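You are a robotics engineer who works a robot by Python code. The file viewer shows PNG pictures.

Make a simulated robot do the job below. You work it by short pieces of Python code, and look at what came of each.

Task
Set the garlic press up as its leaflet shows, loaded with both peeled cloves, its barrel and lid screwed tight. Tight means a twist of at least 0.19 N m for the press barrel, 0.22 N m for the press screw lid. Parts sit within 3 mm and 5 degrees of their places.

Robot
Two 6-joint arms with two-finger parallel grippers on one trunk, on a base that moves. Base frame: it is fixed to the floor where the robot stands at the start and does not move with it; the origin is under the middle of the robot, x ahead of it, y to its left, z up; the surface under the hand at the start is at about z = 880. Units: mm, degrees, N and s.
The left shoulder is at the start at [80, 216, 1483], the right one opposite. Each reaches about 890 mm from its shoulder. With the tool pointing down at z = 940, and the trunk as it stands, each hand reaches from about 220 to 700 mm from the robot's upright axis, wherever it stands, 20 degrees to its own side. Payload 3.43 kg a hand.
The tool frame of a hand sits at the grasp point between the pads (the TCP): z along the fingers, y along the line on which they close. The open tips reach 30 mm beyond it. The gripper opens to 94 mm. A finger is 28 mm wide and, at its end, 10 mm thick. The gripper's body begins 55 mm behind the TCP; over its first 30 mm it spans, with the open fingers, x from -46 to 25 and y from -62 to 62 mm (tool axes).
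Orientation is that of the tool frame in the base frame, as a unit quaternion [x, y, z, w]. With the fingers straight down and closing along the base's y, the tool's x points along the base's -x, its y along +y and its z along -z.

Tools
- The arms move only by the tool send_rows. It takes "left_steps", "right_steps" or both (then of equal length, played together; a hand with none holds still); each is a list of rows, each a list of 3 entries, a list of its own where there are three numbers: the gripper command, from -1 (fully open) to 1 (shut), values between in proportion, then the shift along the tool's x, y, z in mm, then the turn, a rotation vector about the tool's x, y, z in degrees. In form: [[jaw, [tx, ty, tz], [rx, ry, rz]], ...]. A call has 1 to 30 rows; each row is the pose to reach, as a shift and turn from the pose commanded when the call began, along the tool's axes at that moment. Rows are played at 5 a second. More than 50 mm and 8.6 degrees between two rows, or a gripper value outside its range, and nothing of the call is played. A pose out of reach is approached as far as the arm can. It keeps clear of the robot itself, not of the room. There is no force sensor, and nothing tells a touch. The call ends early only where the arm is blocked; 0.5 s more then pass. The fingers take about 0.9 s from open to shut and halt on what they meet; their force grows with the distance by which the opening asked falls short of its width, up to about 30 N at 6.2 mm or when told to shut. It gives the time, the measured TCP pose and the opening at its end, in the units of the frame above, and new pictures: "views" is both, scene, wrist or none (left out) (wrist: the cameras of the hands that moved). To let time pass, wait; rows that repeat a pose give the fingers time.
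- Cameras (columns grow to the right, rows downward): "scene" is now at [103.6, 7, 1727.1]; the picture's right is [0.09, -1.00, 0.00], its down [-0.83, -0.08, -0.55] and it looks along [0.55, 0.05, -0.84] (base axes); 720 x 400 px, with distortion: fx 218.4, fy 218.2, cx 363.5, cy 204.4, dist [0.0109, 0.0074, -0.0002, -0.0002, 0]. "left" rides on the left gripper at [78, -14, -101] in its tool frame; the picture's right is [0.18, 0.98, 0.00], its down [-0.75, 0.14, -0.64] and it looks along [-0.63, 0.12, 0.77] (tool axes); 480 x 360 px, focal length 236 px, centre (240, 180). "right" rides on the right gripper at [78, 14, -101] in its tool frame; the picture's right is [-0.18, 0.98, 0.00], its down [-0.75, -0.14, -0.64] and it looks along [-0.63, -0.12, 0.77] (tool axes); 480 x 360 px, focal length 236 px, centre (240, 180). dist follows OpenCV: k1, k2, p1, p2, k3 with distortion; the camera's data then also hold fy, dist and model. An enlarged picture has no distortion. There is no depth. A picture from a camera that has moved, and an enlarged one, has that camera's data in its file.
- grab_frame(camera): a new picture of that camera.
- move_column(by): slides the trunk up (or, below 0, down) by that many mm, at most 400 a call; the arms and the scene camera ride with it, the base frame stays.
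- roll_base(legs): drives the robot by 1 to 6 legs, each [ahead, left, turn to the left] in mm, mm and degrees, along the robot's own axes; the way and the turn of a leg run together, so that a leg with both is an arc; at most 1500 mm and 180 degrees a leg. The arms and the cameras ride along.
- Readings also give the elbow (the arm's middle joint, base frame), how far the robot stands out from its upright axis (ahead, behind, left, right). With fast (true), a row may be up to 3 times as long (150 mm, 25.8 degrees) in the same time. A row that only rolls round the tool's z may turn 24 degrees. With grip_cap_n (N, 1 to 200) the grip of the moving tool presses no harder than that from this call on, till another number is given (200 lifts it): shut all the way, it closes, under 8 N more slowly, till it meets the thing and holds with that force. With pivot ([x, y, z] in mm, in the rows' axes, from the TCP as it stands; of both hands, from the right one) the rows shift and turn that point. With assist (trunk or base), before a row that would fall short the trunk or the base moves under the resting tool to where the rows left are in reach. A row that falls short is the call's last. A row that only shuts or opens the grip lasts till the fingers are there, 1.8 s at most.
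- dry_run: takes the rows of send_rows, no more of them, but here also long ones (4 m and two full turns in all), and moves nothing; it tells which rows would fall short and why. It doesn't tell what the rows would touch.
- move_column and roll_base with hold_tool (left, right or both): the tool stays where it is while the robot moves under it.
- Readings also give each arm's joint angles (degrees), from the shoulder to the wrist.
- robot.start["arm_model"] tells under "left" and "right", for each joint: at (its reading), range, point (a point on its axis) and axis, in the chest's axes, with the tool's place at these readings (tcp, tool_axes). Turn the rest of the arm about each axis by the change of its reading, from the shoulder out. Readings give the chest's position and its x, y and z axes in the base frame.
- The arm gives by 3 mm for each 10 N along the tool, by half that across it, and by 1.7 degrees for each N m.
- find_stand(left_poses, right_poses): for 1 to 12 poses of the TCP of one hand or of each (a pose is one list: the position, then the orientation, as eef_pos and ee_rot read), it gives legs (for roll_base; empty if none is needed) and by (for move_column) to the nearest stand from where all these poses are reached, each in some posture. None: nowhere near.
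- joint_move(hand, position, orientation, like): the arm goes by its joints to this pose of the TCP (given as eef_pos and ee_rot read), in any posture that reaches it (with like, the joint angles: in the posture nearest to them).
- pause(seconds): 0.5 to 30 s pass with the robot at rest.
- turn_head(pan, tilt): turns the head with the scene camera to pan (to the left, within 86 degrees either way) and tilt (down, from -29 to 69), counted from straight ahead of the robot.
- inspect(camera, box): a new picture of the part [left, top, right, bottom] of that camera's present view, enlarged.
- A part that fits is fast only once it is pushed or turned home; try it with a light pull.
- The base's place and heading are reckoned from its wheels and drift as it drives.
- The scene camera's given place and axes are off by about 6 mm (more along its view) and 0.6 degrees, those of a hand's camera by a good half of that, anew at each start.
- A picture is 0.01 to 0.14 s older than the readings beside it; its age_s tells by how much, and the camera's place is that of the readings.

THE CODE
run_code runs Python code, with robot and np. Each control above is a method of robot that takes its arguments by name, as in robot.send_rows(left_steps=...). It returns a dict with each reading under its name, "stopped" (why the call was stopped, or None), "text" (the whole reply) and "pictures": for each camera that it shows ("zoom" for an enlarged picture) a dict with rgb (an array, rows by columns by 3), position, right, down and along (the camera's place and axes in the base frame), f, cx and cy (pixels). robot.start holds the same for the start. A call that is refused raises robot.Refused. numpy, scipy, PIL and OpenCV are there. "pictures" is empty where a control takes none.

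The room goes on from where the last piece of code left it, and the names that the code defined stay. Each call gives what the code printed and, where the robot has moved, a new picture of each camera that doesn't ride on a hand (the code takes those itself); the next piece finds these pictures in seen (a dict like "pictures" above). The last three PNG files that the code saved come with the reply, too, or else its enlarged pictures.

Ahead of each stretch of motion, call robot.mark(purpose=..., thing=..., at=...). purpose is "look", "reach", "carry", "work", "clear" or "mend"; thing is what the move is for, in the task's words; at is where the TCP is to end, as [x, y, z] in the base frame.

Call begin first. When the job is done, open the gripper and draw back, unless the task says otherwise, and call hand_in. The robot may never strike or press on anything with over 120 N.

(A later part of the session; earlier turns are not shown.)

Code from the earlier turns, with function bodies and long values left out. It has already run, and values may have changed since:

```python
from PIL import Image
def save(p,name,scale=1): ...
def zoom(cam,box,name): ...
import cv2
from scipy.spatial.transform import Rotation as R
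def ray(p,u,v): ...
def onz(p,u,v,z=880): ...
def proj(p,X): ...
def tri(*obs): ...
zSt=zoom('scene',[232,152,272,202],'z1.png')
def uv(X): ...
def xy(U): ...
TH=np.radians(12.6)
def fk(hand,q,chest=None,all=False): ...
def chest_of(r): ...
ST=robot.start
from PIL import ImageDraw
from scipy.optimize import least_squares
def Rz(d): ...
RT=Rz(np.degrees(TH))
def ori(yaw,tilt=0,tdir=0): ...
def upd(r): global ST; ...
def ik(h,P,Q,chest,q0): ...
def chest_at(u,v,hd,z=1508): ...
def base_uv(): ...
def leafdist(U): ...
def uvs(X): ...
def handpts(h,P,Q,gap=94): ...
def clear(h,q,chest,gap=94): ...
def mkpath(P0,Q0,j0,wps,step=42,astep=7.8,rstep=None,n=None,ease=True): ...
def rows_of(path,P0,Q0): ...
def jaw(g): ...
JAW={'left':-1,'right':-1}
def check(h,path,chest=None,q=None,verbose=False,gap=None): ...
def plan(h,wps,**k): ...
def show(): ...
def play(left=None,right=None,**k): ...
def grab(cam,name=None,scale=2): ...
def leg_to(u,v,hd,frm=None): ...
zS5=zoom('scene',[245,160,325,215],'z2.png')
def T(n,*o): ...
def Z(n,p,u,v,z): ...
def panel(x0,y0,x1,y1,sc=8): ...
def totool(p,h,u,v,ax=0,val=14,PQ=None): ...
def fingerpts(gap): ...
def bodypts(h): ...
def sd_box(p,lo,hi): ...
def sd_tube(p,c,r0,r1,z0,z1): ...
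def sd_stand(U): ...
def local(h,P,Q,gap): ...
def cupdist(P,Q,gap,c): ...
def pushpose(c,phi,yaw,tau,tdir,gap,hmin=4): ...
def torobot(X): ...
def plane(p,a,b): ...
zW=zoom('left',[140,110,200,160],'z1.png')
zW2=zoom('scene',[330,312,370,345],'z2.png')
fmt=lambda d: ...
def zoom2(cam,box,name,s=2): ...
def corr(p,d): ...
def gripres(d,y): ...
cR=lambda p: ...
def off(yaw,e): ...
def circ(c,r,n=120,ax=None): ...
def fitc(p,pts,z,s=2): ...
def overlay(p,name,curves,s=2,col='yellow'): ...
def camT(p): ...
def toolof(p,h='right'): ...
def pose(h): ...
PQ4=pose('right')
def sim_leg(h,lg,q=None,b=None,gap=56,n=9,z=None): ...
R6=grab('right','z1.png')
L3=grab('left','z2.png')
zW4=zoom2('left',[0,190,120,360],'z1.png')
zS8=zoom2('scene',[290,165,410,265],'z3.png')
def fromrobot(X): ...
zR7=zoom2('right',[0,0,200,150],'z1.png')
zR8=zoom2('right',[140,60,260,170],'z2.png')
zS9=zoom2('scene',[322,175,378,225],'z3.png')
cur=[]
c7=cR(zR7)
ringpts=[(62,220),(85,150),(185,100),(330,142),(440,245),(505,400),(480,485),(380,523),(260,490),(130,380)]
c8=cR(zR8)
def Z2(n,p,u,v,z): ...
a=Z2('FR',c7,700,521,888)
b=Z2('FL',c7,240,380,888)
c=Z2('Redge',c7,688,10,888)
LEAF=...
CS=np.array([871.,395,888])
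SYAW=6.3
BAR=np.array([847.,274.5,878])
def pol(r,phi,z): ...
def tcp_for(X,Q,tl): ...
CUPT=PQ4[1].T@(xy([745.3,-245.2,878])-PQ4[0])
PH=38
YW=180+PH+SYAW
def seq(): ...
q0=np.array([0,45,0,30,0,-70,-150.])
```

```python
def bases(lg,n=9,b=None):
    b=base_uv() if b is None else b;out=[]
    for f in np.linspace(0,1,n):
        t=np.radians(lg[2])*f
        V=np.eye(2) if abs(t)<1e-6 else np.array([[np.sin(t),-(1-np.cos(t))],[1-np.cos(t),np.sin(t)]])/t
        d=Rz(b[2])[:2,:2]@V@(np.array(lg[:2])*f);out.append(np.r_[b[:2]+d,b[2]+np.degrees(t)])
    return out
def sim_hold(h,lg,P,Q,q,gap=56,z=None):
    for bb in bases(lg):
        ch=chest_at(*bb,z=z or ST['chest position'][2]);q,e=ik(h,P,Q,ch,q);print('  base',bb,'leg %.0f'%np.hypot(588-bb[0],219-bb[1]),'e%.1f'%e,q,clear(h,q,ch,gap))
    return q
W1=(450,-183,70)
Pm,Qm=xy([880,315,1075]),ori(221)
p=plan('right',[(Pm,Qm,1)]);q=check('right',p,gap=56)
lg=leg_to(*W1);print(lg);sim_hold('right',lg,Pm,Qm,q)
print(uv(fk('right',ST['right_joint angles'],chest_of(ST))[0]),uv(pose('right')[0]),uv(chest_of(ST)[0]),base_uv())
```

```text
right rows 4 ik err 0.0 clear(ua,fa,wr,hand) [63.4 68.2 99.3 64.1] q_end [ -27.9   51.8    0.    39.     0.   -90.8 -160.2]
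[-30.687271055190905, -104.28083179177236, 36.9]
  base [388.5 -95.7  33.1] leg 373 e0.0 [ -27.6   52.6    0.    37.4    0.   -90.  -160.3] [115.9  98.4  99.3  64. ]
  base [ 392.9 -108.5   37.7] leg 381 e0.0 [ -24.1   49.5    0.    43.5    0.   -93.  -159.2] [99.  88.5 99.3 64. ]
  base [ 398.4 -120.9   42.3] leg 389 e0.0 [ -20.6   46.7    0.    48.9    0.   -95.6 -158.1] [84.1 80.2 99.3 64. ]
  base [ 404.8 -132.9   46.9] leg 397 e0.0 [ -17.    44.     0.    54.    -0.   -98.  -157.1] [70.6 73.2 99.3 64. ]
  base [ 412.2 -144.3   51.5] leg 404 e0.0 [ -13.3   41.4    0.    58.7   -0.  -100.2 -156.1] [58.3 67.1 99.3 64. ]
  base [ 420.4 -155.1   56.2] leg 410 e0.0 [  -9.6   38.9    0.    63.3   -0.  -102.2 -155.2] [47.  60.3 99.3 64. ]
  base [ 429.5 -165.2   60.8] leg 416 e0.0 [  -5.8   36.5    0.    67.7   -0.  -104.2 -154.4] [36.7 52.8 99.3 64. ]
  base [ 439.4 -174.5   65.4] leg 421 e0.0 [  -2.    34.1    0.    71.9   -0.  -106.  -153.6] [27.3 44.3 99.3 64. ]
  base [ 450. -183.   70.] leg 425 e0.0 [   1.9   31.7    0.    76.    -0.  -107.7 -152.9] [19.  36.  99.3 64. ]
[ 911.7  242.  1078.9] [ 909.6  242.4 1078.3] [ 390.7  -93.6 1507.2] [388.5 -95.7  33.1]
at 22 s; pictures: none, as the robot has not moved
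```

```python
Pm=xy([880,322,1088])
p=plan('right',[(Pm,Qm,1)]);q=check('right',p,gap=56)
robot.mark(purpose='carry',thing='blue cup',at=[float(x) for x in xy([840.7,364.9,930.8])])
play(right=p);show()
R7=grab('right','z1.png')
zR9=zoom2('right',[40,0,280,180],'z2.png')
PQ7=pose('right')
```

```text
right rows 4 ik err 0.0 clear(ua,fa,wr,hand) [ 64.7  70.  103.7  66.7] q_end [ -28.2   53.6    0.    37.9    0.   -91.4 -159.9]
right at [ 881.5  323.8 1087. ] err [ 1.5  1.8 -1. ] rot err 0.2 gap 54.4
left uv [ 316.5  478.9 1014.6] gap 94.0 q [61.0, 0.2, 0.0, 110.1, 0.2, -110.5, -130.8]
right uv [ 881.5  323.8 1087. ] gap 54.4 q [-28.2, 53.8, 0.0, 37.5, -0.2, -91.1, -159.9]
t 22.9 base [388.5 -95.7  33.1] chest z 1507.2
at 23 s; pictures: scene, z1.png, z2.png
```

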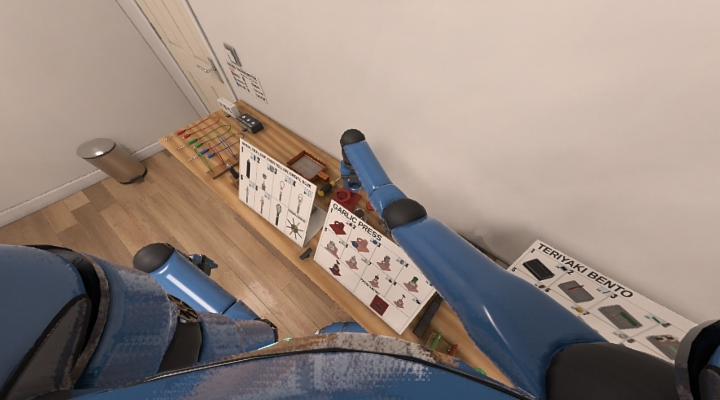

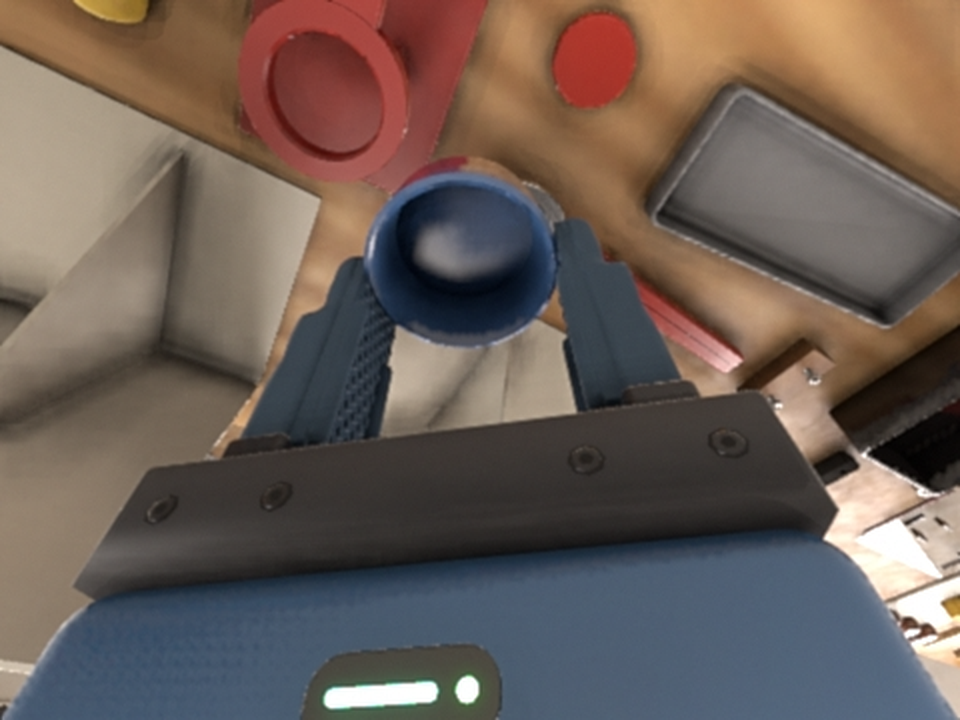

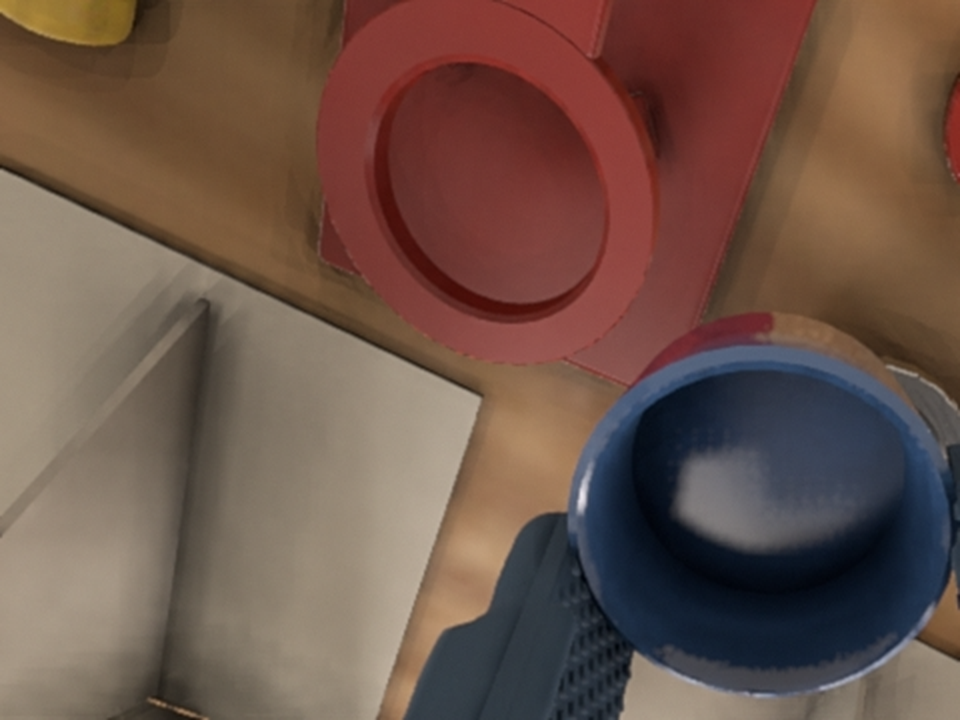

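```python
c9=cR(zR9)
rp9=[(317,150),(335,60),(400,5),(545,25),(620,100),(655,205),(625,310),(520,364),(420,335),(350,255)]
for z in(946,950,954): print(fitc(c9,rp9,z),fitc(c7,ringpts,z))
T('whisk foot',(c9,241,198.5),(c7,251,277.5))
Z2('FL',c9,321,260,888);Z2('F',c9,625,386,888);Z2('Re',c9,812,5,888);Z2('Re',c9,700,315,888)
print('bore',fitc(c9,[(376,170),(400,85),(465,61),(560,105),(607,210),(575,295),(510,315),(420,270)],949))
r=upd(robot.roll_base(legs=[leg_to(*W1)],hold_tool='right'));show()
R8=grab('right','z1.png');print(uv(pose('right')[0]))
zR10=zoom2('right',[40,0,280,180],'z2.png');L4=grab('left','z3.png')
```

```text
[872.2 396.5 946.   37.3   0.6] [869.2 397.1 946.   37.5   0.5]
[873.4 395.9 950.   36.7   0.6] [871.1 394.9 950.   36.8   0.5]
[874.7 395.3 954.   36.1   0.6] [873.1 392.6 954.   36.2   0.5]
whisk foot [791.5 389.2 876.7] [1.2, 1.2]
FL [813.9 442.3 888. ]
F [825.  350.5 888. ]
Re [938.4 349.3 888. ]
Re [856.6 339.7 888. ]
bore [874.1 395.5 949.   25.5   0.6]
STOPPED stopped in leg 1: the robot was blocked (the scanner: something stands in the base's way); the commanded pose is now the measured one
left uv [ 284.1  463.4 1014.3] gap 94.0 q [61.0, 0.2, 0.0, 110.1, 0.2, -110.5, -130.8]
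right uv [ 880.6  323.3 1085.8] gap 54.4 q [-25.3, 51.5, 0.0, 42.0, -0.1, -93.4, -158.9]
t 25.8 base [ 394.7 -102.6   36.5] chest z 1506.2
[ 880.6  323.3 1085.8]
at 26 s; pictures: scene, z1.png, z2.png, z3.png
```

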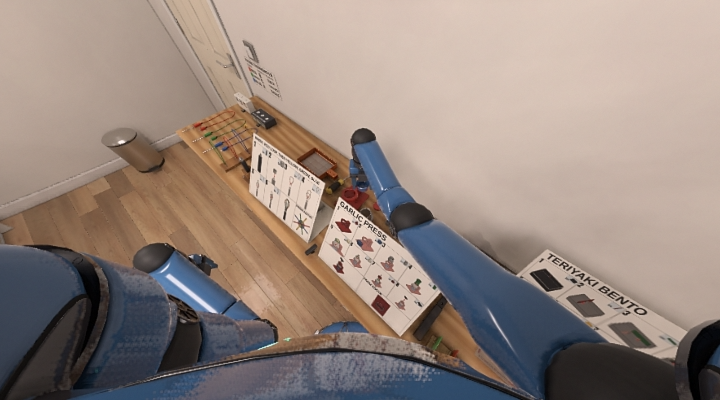

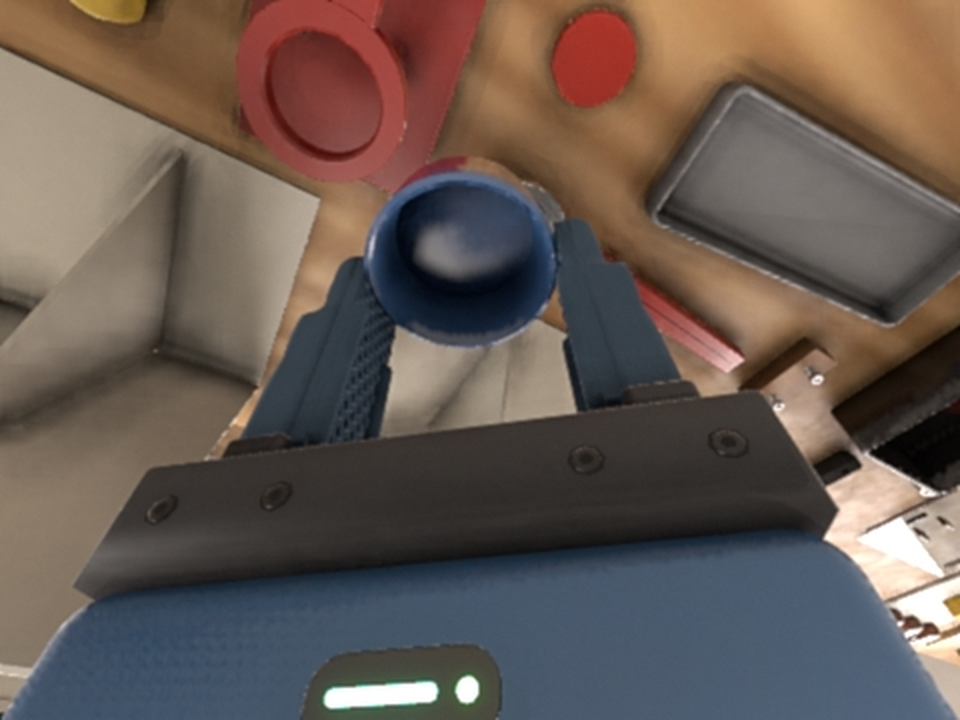

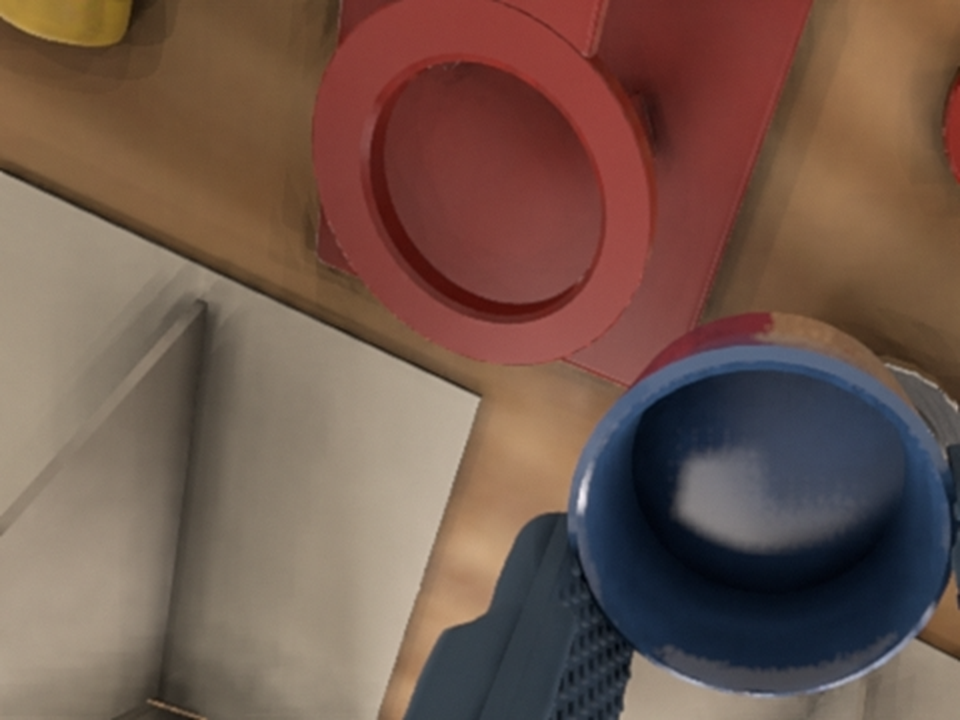

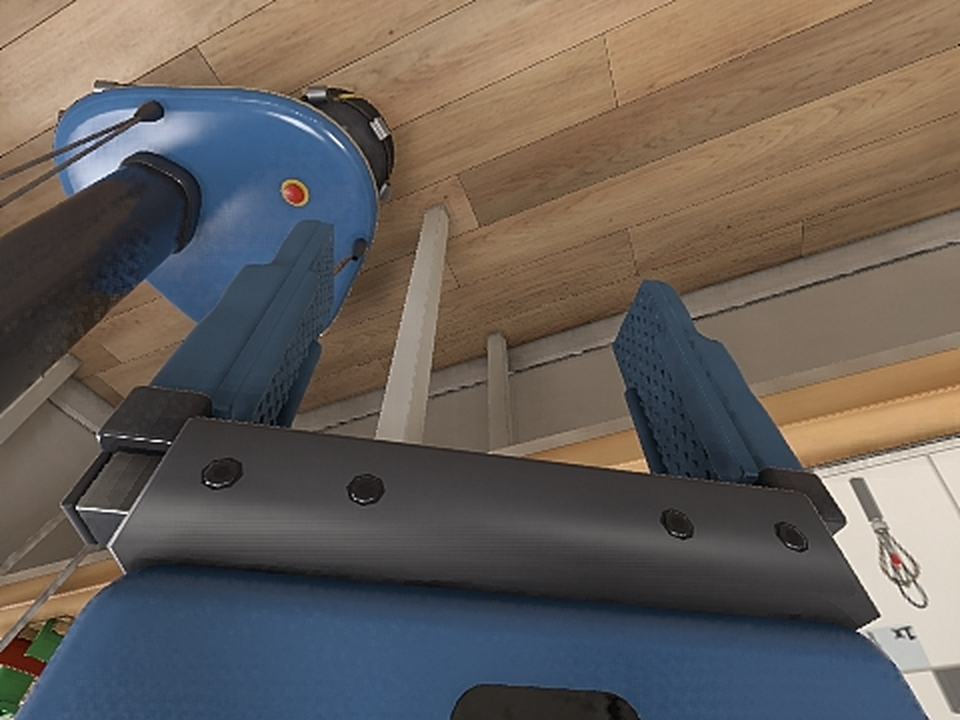

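```python
def relcam(p,b):
    # camera in robot frame, b=(x,y,heading) at the time
    Rr_=Rz(-b[2]);q=dict(p);q.update(position=Rr_@(np.array(p['position'])-[b[0],b[1],0]),right=Rr_@p['right'],down=Rr_@p['down'],along=Rr_@p['along']);return q
b_old=np.r_[xy([207.5,-35.6,0])[:2],12.5];b_mid=(400.0,-8.6,45.7)
sW=relcam(zW2,b_old);lW=relcam(zW4,b_mid);lA=relcam(zW,b_old)
An=np.array([220.7,121.9,306])
for ns,e in(('sL',(232,237)),('sR',(329,236))):
    o1,n1=plane(sW,(300/2,135/2),(e[0]/2,e[1]/2))
    for nl,b in(('A',(0,410)),('B',(0,572))):
        o,d=ray(lW,b[0]/2,b[1]/2);X=o+d*((o1-o)@n1)/(d@n1);dd=(X-An)/(X-An)[2]
        print(ns,nl,X,'at 870',An+dd*564,'at 1400',An+dd*1094)
zS10=zoom2('scene',[290,280,460,380],'z1.png')
zW6=zoom2('left',[0,100,130,330],'z2.png')
S3=grab('scene')
for u,v in((640,268*2),(760,325*2)): pass
Z2('edge',zS8,0,590,880);Z2('edge',zS8,250,790,880)
print(r['text'])
```

```text
sL A [ 93.2 149.9 964.8] at 870 [111.5 145.9 870. ] at 1400 [   8.9  168.4 1400. ]
sL B [ 116.5  130.4 1002. ] at 870 [136.2 128.8 870. ] at 1400 [  56.9  135.2 1400. ]
sR A [ 67.7  56.5 932.8] at 870 [ 83.1  63.  870. ] at 1400 [ -46.3    7.7 1400. ]
sR B [103.8  70.1 987.1] at 870 [123.9  79.  870. ] at 1400 [  33.    38.7 1400. ]
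edge [503.1 563.  880. ]
edge [513.3 372.8 880. ]
time_s: 25.8
left_eef_pos: [176.0, 513.3, 1015.7]
left_ee_rot: [0.18, 0.984, 0.0, 0.002]
left_finger_gap: 94.0
left_joint angles: [61.0, 0.2, 0.0, 110.1, 0.2, -110.5, -130.8]
left_elbow: [282.3, 220.0, 1146.6]
right_eef_pos: [791.7, 507.2, 1087.0]
right_ee_rot: [0.893, 0.45, 0.001, 0.0]
right_finger_gap: 54.4
right_joint angles: [-25.3, 51.5, 0.0, 42.0, -0.1, -93.4, -158.9]
right_elbow: [702.0, 199.0, 1309.4]
trunk travel left (down, up): [-838.0, 2.0]
robot x, y, heading: [407.6, -14.0, 49.1]
stands out: [751.0, 353.0, 615.0, 345.0]
chest position: [406.7, -15.2, 1506.2]
chest axes: [[0.6541, 0.7564, -0.0003], [-0.7564, 0.6541, -0.0001], [0.0001, 0.0003, 1.0]]
head pan, tilt: [5.4, 56.8]
stopped in leg 1: the robot was blocked (the scanner: something stands in the base's way); the commanded pose is now the measured one
at 26 s; pictures: z1.png, z2.png
```

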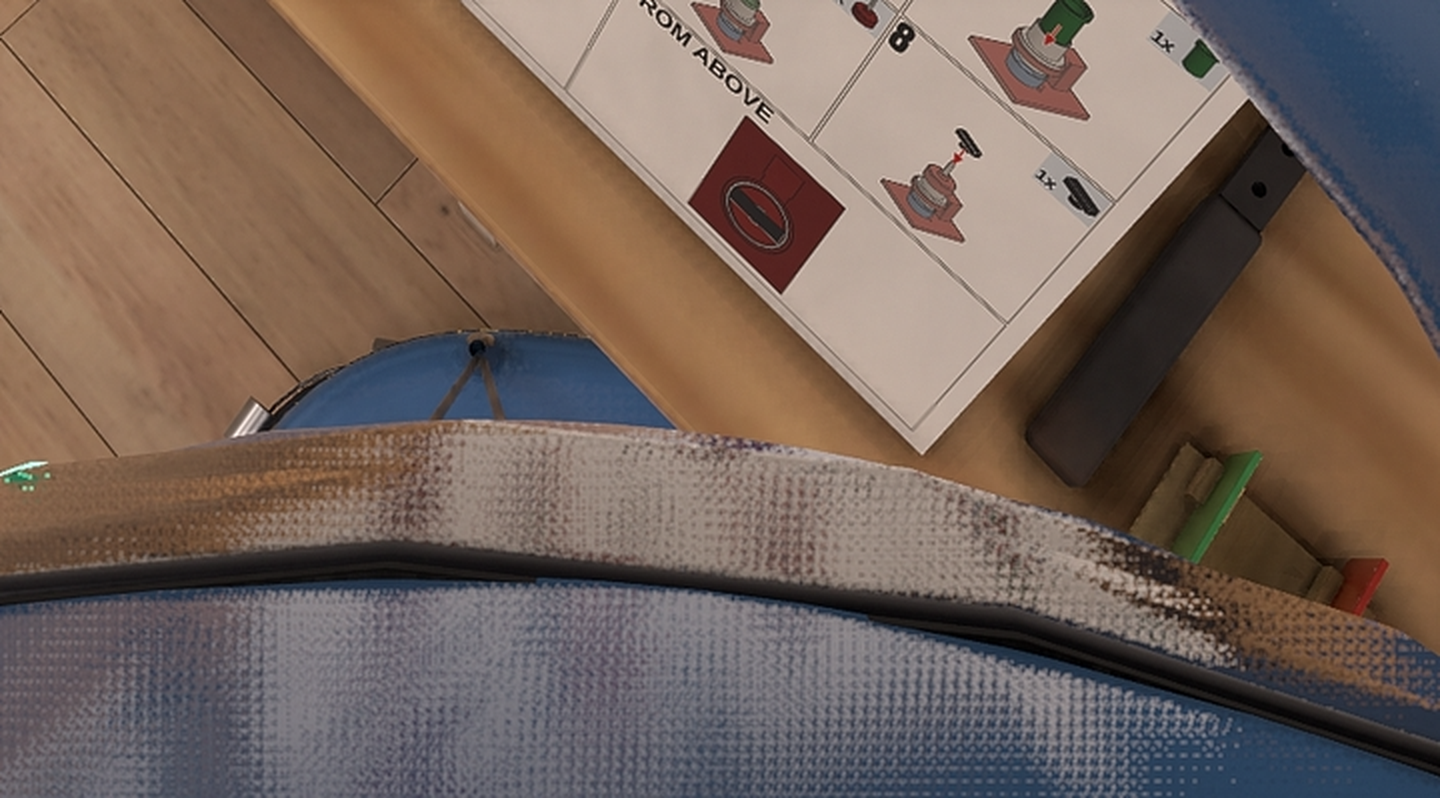

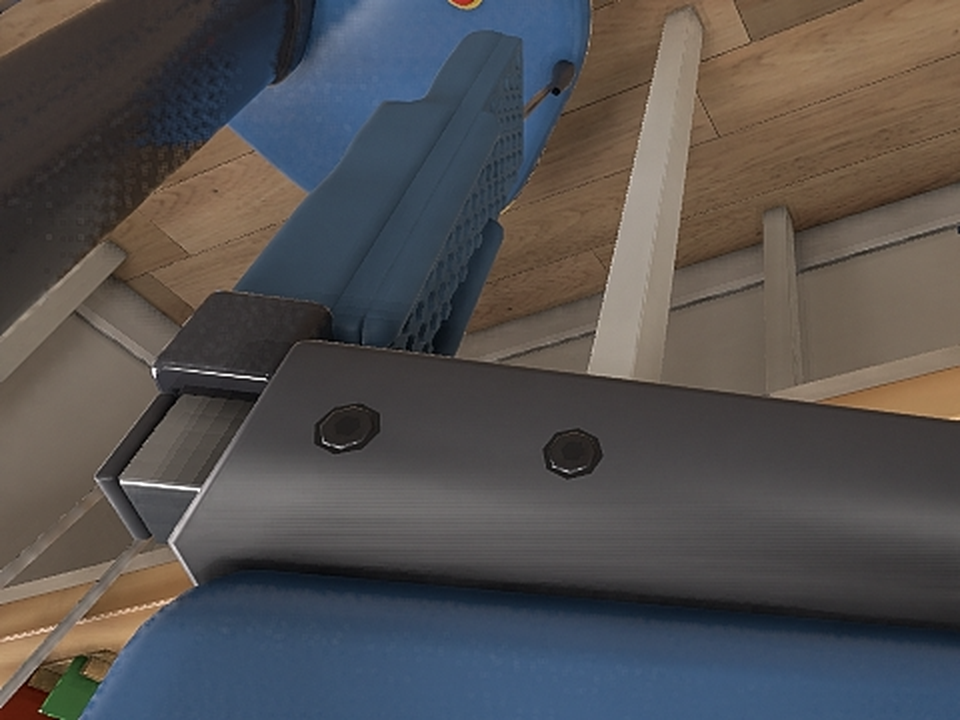

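```python
for base in[(388,-152,70),(388,-146,70),(388,-140,70)]:
  ch=chest_at(base[0]+1,base[1]+1,base[2],z=1507);print(base)
  for n,P,Q,gap in seq()[:5]:
      q,e=ik('right',P,Q,ch,q0)
      print('  ',n,uv(P),'e%.1f'%e,q,clear('right',q,ch,gap))
W1=(388,-146,70);lg=leg_to(*W1);print(lg)
sim_hold('right',lg,*pose('right'),np.array(ST['right_joint angles']))
r=upd(robot.roll_base(legs=[lg],hold_tool='right'));show()
R8=grab('right','z1.png');print(uv(pose('right')[0]))
```

```text
(388, -152, 70)
   above [ 816.2  343.3 1003.4] e0.0 [   1.7   33.3    0.    60.3   -0.2  -98.6 -156.1] [32.2  9.1 33.4 20.3]
   down [817.2 344.7 946.4] e0.0 [   1.8   36.9    0.    43.4   -0.2  -86.4 -156. ] [43.6 -1.5 33.6 36.2]
   set [840.7 364.9 930.8] e0.0 [   3.3   40.8    0.    33.6   -0.   -74.4 -157.6] [56.7  8.7 49.8 57.5]
   back [819.  345.3 930.7] e0.0 [   2.6   41.7    0.    31.3    1.7  -80.9 -157.3] [61.4  8.2 44.1 47.2]
   push [832.4 357.3 931. ] e0.0 [   2.8   37.1    0.    40.5   -0.   -77.6 -157.1] [42.8 -3.9 44.  52.1]
(388, -146, 70)
   above [ 816.2  343.3 1003.4] e0.0 [   2.    32.1    0.    62.3   -0.2  -99.4 -156.3] [28.8  6.  33.4 20.3]
   down [817.2 344.7 946.4] e0.0 [   2.    35.4    0.    46.3   -0.2  -87.6 -156.3] [38.  -5.5 33.6 36.2]
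   set [840.7 364.9 930.8] e0.0 [   3.5   38.7    0.    37.5   -0.   -76.2 -157.8] [48.1  3.2 49.8 57.5]
   back [819.  345.3 930.7] e0.0 [   2.9   39.5    0.    35.6    1.7  -82.9 -157.5] [51.9  2.7 44.1 47.2]
   push [832.4 357.3 931. ] e0.0 [   3.1   35.4    0.    43.5   -0.   -78.9 -157.4] [36.7 -8.3 44.  52.1]
(388, -140, 70)
   above [ 816.2  343.3 1003.4] e0.0 [   2.2   31.     0.    64.2   -0.2 -100.2 -156.5] [25.7  3.1 33.4 20.3]
   down [817.2 344.7 946.4] e0.0 [   2.2   33.9    0.    48.9   -0.2  -88.8 -156.5] [33.1 -9.2 33.6 36.2]
   set [840.7 364.9 930.8] e0.0 [   3.8   36.9    0.    40.8   -0.   -77.7 -158.1] [41.  -1.8 49.8 57.5]
   back [819.  345.3 930.7] e0.0 [   3.1   37.6    0.    39.2    1.6  -84.6 -157.7] [44.2 -2.4 44.1 47.2]
   push [832.4 357.3 931. ] e0.0 [   3.3   33.9    0.    46.2   -0.   -80.1 -157.6] [ 31.5 -12.4  44.   52.1]
[-39.37704856674302, -20.884478437299666, 33.5]
  base [ 394.7 -102.6   36.5] leg 375 e0.0 [ -25.5   51.2    0.    42.3   -0.1  -93.5 -158.8] [106.7  97.2 103.4  68. ]
  base [ 392.5 -107.7   40.7] leg 381 e0.0 [ -21.5   47.9    0.    48.6   -0.1  -96.5 -158.7] [ 89.8  86.4 103.4  68. ]
  base [ 390.7 -112.9   44.9] leg 386 e0.0 [ -17.3   45.1    0.    54.    -0.1  -99.1 -158.6] [ 75.5  77.6 103.4  68. ]
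  base [ 389.2 -118.3   49.1] leg 392 e0.0 [ -13.1   42.6    0.    58.8   -0.1 -101.3 -158.7] [ 63.2  70.  103.4  68. ]
  base [ 388.2 -123.8   53.2] leg 397 e0.0 [  -8.8   40.2    0.    63.1   -0.1 -103.3 -158.8] [ 52.3  62.4 103.4  68. ]
  base [ 387.5 -129.3   57.4] leg 402 e0.0 [  -4.5   38.     0.    67.1   -0.1 -105.  -159. ] [ 42.6  54.9 103.4  68. ]
  base [ 387.3 -134.9   61.6] leg 407 e0.0 [   0.    36.     0.    70.7   -0.1 -106.6 -159.2] [ 33.9  47.7 103.4  68. ]
  base [ 387.4 -140.5   65.8] leg 412 e0.0 [   4.6   34.1    0.    74.1   -0.1 -108.1 -159.6] [ 26.3  40.8 103.4  68. ]
  base [ 388. -146.   70.] leg 416 e0.0 [   9.2   32.3    0.    77.2   -0.1 -109.4 -160.1] [ 19.5  34.5 103.4  68. ]
left uv [ -10.   272.2 1015.2] gap 94.0 q [61.0, 0.2, 0.0, 110.1, 0.2, -110.5, -130.8]
right uv [ 889.5  312.1 1084.9] gap 54.4 q [9.5, 32.4, 0.0, 77.2, -0.2, -109.5, -160.4]
t 31.3 base [ 386.  -150.3   69. ] chest z 1506.2
[ 889.5  312.1 1084.9]
at 31 s; pictures: scene, z1.png
```

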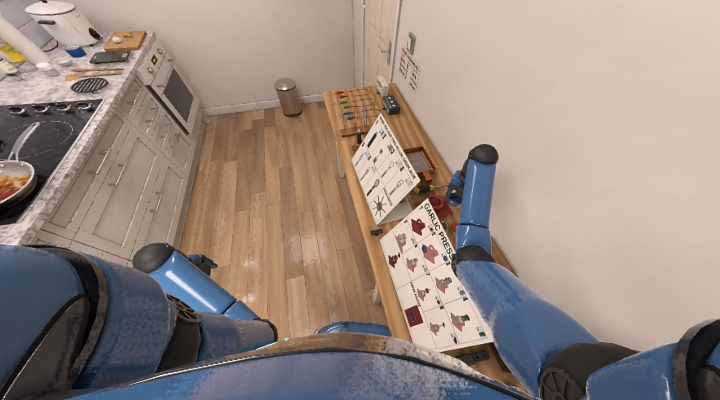

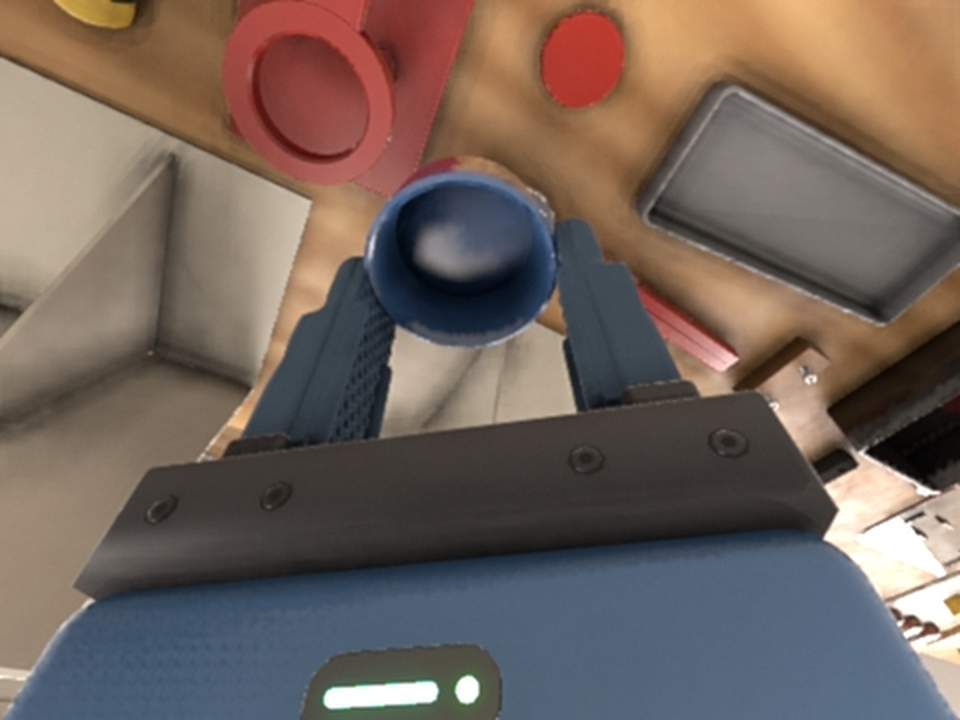

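```python
O=np.zeros(3)
def uv(X): return (np.array(X,float)-O)@RT
def xy(U): return np.array(U,float)@RT.T+O
def uvs(X): return (np.atleast_2d(X)-O)@RT
def overlay(p,name,curves,s=2,col='yellow'):
    im=Image.fromarray(p['rgb']);im=im.resize((im.width*s,im.height*s),Image.LANCZOS);d=ImageDraw.Draw(im)
    for C in curves:
        q=(proj(p,xy(np.atleast_2d(C))))*s
        if len(q)==1: d.ellipse([q[0,0]-3,q[0,1]-3,q[0,0]+3,q[0,1]+3],outline=col)
        else: d.line([tuple(x) for x in q],fill=col)
    im.save(name)
def play(left=None,right=None,**k):
    a={};n=max(len(left or []),len(right or []))
    for h,p in(('left',left),('right',right)):
        if p:
            p=list(p)+[p[-1]]*(n-len(p));a[h+'_steps']=rows_of(p,*pose(h));JAW[h]=p[-1][2]
    r=upd(robot.send_rows(**a,**k))
    for h,p in(('left',left),('right',right)):
        if p:
            P,Q=pose(h);print(h,'at',uv(P),'err',(P-p[-1][0])@RT,'rot err',R.from_matrix(Q@p[-1][1].T).as_rotvec(degrees=True)@RT,'gap',r[h+'_finger_gap'],'q',r[h+'_joint angles'],'chest z',r['chest position'][2])
    return r
def relocate(pairs,dth=None):
    """pairs: (measured uv, reference uv). shifts the table frame so that they agree"""
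    global O,TH,RT
    A=np.array([p[0][:2] for p in pairs],float);B=np.array([p[1][:2] for p in pairs],float)
    a=A-A.mean(0);b=B-B.mean(0)
    t=np.radians(dth) if dth is not None else (np.arctan2((b[:,0]*a[:,1]-b[:,1]*a[:,0]).sum(),(a*b).sum()) if len(A)>1 else 0)
    Xm=xy(np.r_[A.mean(0),0]);TH=TH+t;RT=Rz(np.degrees(TH));O=Xm-RT@np.r_[B.mean(0),0]
    print('shift',B.mean(0)-A.mean(0),'turn %.2f'%np.degrees(t),'res',(a@Rz(np.degrees(t))[:2,:2]-b).round(1).tolist())
def edgefit(p,c,r,win=4,n=90,fixr=False,sign=0,it=3):
    """refine a level circle on the strongest edge near it. returns u,v,z,r,rms,count"""
    im=cv2.GaussianBlur(p['rgb'].astype(np.float32),(0,0),0.8);c=np.array(c,float)
    for k in range(it):
        t=np.linspace(0,2*np.pi,n,endpoint=False);pts=[]
        for a in t:
            e=np.array([np.cos(a),np.sin(a),0]);rr=r+np.linspace(-win,win,33)
            q=proj(p,xy(c+rr[:,None]*e)).astype(np.float32)-0.5
            if q.min()<1 or q[:,0].max()>im.shape[1]-2 or q[:,1].max()>im.shape[0]-2: continue
            v=cv2.remap(im,q[None,:,0],q[None,:,1],cv2.INTER_LINEAR)[0];g=np.linalg.norm(v[2:]-v[:-2],axis=1);i=g.argmax()
            if g[i]>3 and 0<i<len(g)-1: pts.append((c+rr[i+1]*e)[:2])
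        X=np.array(pts)
        f=lambda x:np.linalg.norm(X-x[:2],axis=1)-(r if fixr else x[2])
        s=least_squares(f,np.r_[c[:2],r],loss='cauchy',f_scale=0.25);c[:2]=s.x[:2]
        if not fixr: r=s.x[2]
        win=max(win*.6,1.2)
    res=f(s.x);return np.r_[c,r,np.median(np.abs(res)),(np.abs(res)<.4).sum()]
zR10=zoom2('right',[40,0,280,180],'z1.png');c10=cR(zR10)
zR11=zoom2('right',[250,0,480,172],'z2.png')
print(fitc(c10,[(285,150),(305,65),(370,10),(520,30),(595,110),(625,210),(595,315),(490,369),(395,340),(320,255)],950))
print('ref disc',edgefit(cR(R7),uv(onz(cR(R7),297.5,30,886)),20),'now',edgefit(cR(R8),uv(onz(cR(R8),291.5,29.5,886)),20))
for n,a,b in[('foot',(321,199),(311,200)),('tray',(888,328),(882,325)),('screw',(813,376),(807,374))]:
    Z2(n,cR(R7),*a,885);Z2(n,cR(R8),*b,885)
S4=grab('scene');Z('counter',S4,185,228,0);Z('counter top',S4,60,185,900)
```

```text
[879.7 389.4 950.   36.6   0.7]
ref disc [945.9 284.1 886.   22.2   0.2  42. ] now [950.3 277.8 886.   21.9   0.3  47. ]
foot [796.6 388.7 885. ]
foot [803.2 383.9 885. ]
tray [924.8 -33.  885. ]
tray [925.5 -35.8 885. ]
screw [862.2 -27.4 885. ]
screw [863.  -29.4 885. ]
counter [-863.2 1239.5    0. ]
counter top [-783.9  979.   900. ]
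at 31 s; pictures: z1.png, z2.png
```

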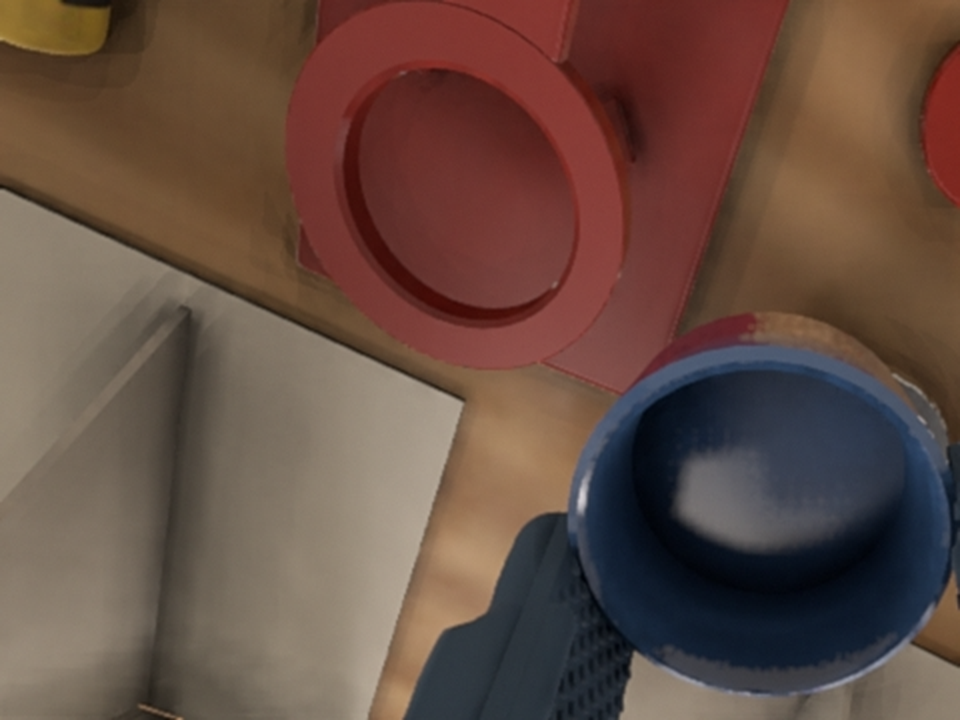

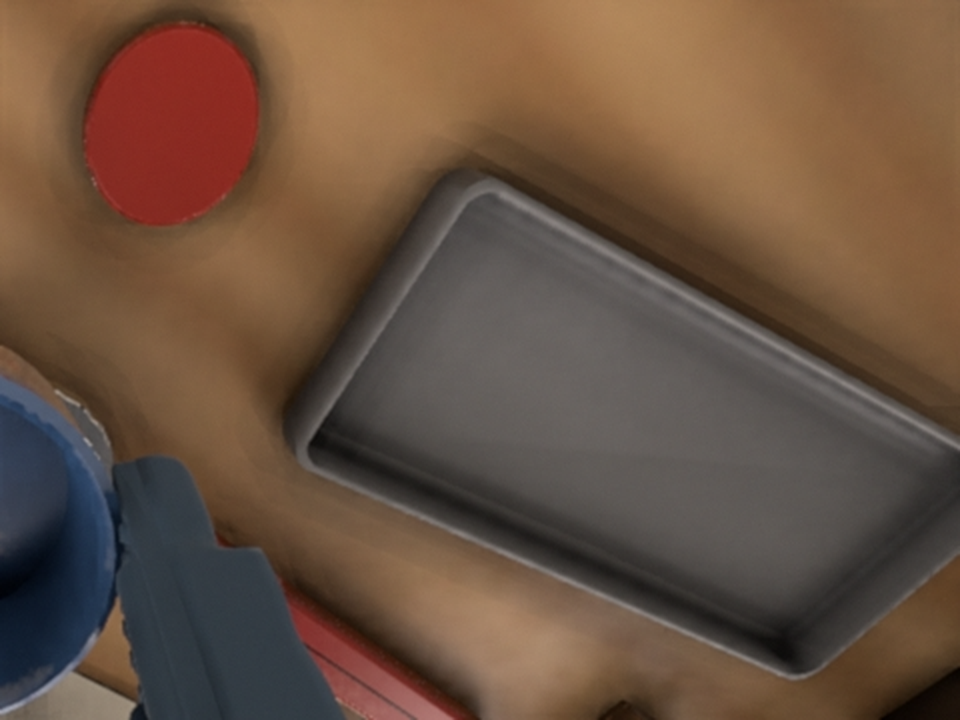

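```python
relocate([((879.7,389.4),(873.4,395.9)),((803.2,383.9),(796.6,388.7)),((950.3,277.8),(945.9,284.1))],dth=-0.8)
CS=np.array([873.2,395.8,888]);BAR=np.array([848.5,275.3,878]);LEAF[0]['u1']=745;LEAF[1]['u1']=753
def base_uv():
    x,y,h=ST['robot x, y, heading'];U=uv([x,y,0]);return np.array([U[0],U[1],h-np.degrees(TH)])
def chest_now(du=0,dv=0,dz=0):
    c,A=chest_of(ST);P,_=fk('right',ST['right_joint angles'],(c,A));d=pose('right')[0]-P
    return c+d+RT@np.array([du,dv,dz]),A
print(base_uv(),(chest_now()[0]-chest_of(ST)[0])@RT)
P_,Q_,pts_=fk('right',ST['right_joint angles'],chest_now(),True);print('elbow',uv(pts_[3]),uv(ST['right_elbow']),'shoulder',uv(pts_[1]))
def lean(yaw,lu,lv):
    """wrist displaced toward +u by lu degrees and toward +v by lv degrees"""
    return ori(yaw,np.hypot(lu,lv),np.degrees(np.arctan2(-lv,-lu)))
def best(X,tl,yaw,ch,gap,el=24,cl=24,wl=1):
    def f(l):
        Q=lean(yaw,*l);P=tcp_for(X,Q,tl);W=P-205*Q[:,2];S=fk('right',q0,ch,True)[2][1]
        q,e=ik('right',P,Q,ch,q0);c=clear('right',q,ch,gap)
        return [wl*l[0]/3,wl*l[1]/3,max(0,el-q[3])+e*3,max(0,cl-c[1])/1.5]
    l=least_squares(f,[2.,-2.],diff_step=0.03,max_nfev=15).x
    Q=lean(yaw,*l);return tcp_for(X,Q,tl),Q,l
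for dv in(-12,-22,-32):
    ch=chest_now(dv=dv);print('dv',dv)
    for n,X,tl,gap in[('down',pol(69,32,15),CUPT,55),('set',pol(35,36,0),CUPT,55),('back',pol(77,36,13),[0,0,30],14),('push',pol(54,36,13),[0,0,30],14)]:
        P,Q,l=best(X,tl,222,ch,gap);q,e=ik('right',P,Q,ch,q0)
        print('  ',n,uv(P),l,'e%.1f'%e,q[3].round(1),clear('right',q,ch,gap),fmt(local('right',P,Q,gap)))
```

```text
shift [-5.8  5.9] turn -0.80 res [[-0.0, -0.6], [0.4, 0.0], [-0.4, 0.6]]
[ 387.3 -151.3   69.8] [ 0.3  0.5 -1.9]
elbow [ 729.    47.6 1218.3] [ 729.7   48.9 1220.2] shoulder [ 617.2 -148.1 1504.6]
dv -12
   down [817.1 352.  946.7] [5.6 6.7] e0.0 25.5 [81.5 23.5 42.1 37. ] ring 22.5 col 68.8 plate 27.5 barrel 9.9
   set [842.6 365.6 930.9] [ 1.9 -0.8] e0.0 23.8 [78.2 23.7 57.8 60.8] ring -0.6 col 47.1 plate 11.6 barrel 21.5
   back [820.7 346.  930.6] [8.5 4. ] e0.0 23.6 [77.3 23.1 60.3 54.1] ring 17.8 col 50.0 plate 10.1 barrel 23.3
   push [835.3 359.9 930.9] [3.9 0.8] e0.0 23.7 [78.3 23.5 57.6 57.7] ring 0.2 col 53.6 plate 11.6 barrel 30.3
dv -22
   down [816.4 350.8 946.6] [4.7 5.2] e0.0 23.9 [85.9 23.6 39.8 35.7] ring 24.1 col 71.7 plate 27.4 barrel 9.3
   set [842.6 363.8 930.6] [ 2.  -3.2] e0.0 23.7 [78.3 23.6 60.9 62. ] ring -0.2 col 48.7 plate 10.4 barrel 19.4
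   back [820.4 345.  930.7] [8.  1.9] e0.0 23.4 [78.2 22.8 60.9 54.8] ring 19.6 col 52.6 plate 10.1 barrel 22.2
   push [835.2 358.6 930.9] [ 3.8 -1.6] e0.0 23.6 [78.6 23.4 59.8 58.6] ring 1.6 col 55.6 plate 11.5 barrel 28.9
dv -32
   down [816.3 349.2 946.5] [4.6 3. ] e0.0 23.9 [86.3 23.6 41.6 37.1] ring 25.8 col 73.8 plate 26.9 barrel 8.4
   set [842.6 361.9 930.2] [ 2.  -5.7] e0.0 23.4 [78.3 23.5 65.3 64.3] ring 0.1 col 50.1 plate 9.0 barrel 17.0
   back [820.4 343.7 930.7] [ 7.9 -0.4] e0.0 23.3 [78.5 22.7 63.9 57.1] ring 21.0 col 54.6 plate 10.1 barrel 20.9
   push [835.2 357.3 930.9] [ 3.7 -4.1] e0.0 23.5 [78.6 23.2 63.6 60.6] ring 3.0 col 57.7 plate 11.4 barrel 27.4
at 31 s; pictures: none, as the robot has not moved
```

```python
b=base_uv();r=upd(robot.roll_base(legs=[leg_to(b[0]-1,b[1]-27,b[2])]));show()
ch=chest_now()
Qa=lean(222,6,3);Pa=tcp_for(pol(62,32,85),Qa,CUPT)
p=plan('right',[(xy([850,330,1075]),lean(222,3,1.5),1),(Pa,Qa,1)],step=30)
check('right',p,chest=ch,gap=55,verbose=True)
print(robot.dry_run(right_steps=rows_of(p,*pose('right')))['text'])
```

```text
left uv [ -17.5  234.4 1015.9] gap 94.0 q [61.0, 0.2, 0.0, 110.1, 0.2, -110.5, -130.8]
right uv [ 882.6  286.4 1088. ] gap 54.4 q [9.5, 32.4, 0.0, 77.2, -0.2, -109.5, -160.4]
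t 32.7 base [ 386.3 -176.9   69.8] chest z 1507.4
0 [ 874.2  298.6 1087.1] [   8.3   33.9    0.    74.5    0.5 -108.9 -159.3] err 0.0 [26.4 40.3 97.7 54.8]
1 [ 858.8  319.9 1080.9] [   6.2   36.7    0.    68.3    1.4 -106.9 -157.6] err 0.0 [38.4 48.  84.1 48.5]
2 [ 843.   337.  1067.6] [   4.4   39.2    0.    61.4    2.6 -103.9 -156.1] err 0.0 [49.5 49.8 69.4 37.1]
3 [ 831.8  347.7 1045.6] [   3.3   41.     0.    54.     3.4  -99.4 -155.1] err 0.0 [58.1 47.1 52.7 23.9]
4 [ 825.2  352.4 1025.6] [   2.7   42.4    0.    47.7    4.1  -95.2 -154.8] err 0.0 [64.6 44.6 46.6 17.3]
5 [ 822.9  353.5 1016.5] [   2.6   43.1    0.    44.9    4.3  -93.2 -154.7] err 0.0 [67.6 43.7 45.1 13. ]
right rows 6 ik err 0.0 clear(ua,fa,wr,hand) [26.4 40.3 45.1 13. ] q_end [   2.6   43.1    0.    44.9    4.3  -93.2 -154.7]
every row is in reach
at 33 s; pictures: scene
```

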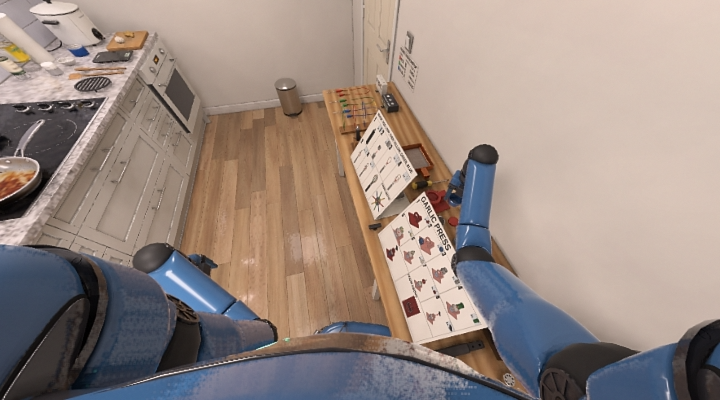

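```python
play(right=p)
R9=grab('right','z1.png')
pp=proj(cR(R9),xy(CS+[0,0,62]))[0];print(pp)
zR12=zoom2('right',[pp[0]-100,0,pp[0]+100,150],None);c12=cR(zR12)
e=edgefit(c12,CS+[0,0,62],36.7,win=4);print(e)
overlay(c12,'z2.png',[circ(e[:3],e[3]),circ(e[:3],27)])
zS11=zoom2('scene',[400,140,520,290],'z3.png')
```

```text
right at [ 823.5  357.4 1016.1] err [ 0.6  3.9 -0.4] rot err [-0.2 -0.4 -0.1] gap 54.4 q [2.5, 42.9, 0.0, 45.5, 3.9, -93.4, -154.6] chest z 1507.5
[222.3  -1.7]
[873.2 395.8 950.   38.2   0.2  28. ]
at 34 s; pictures: scene, z1.png, z2.png, z3.png
```

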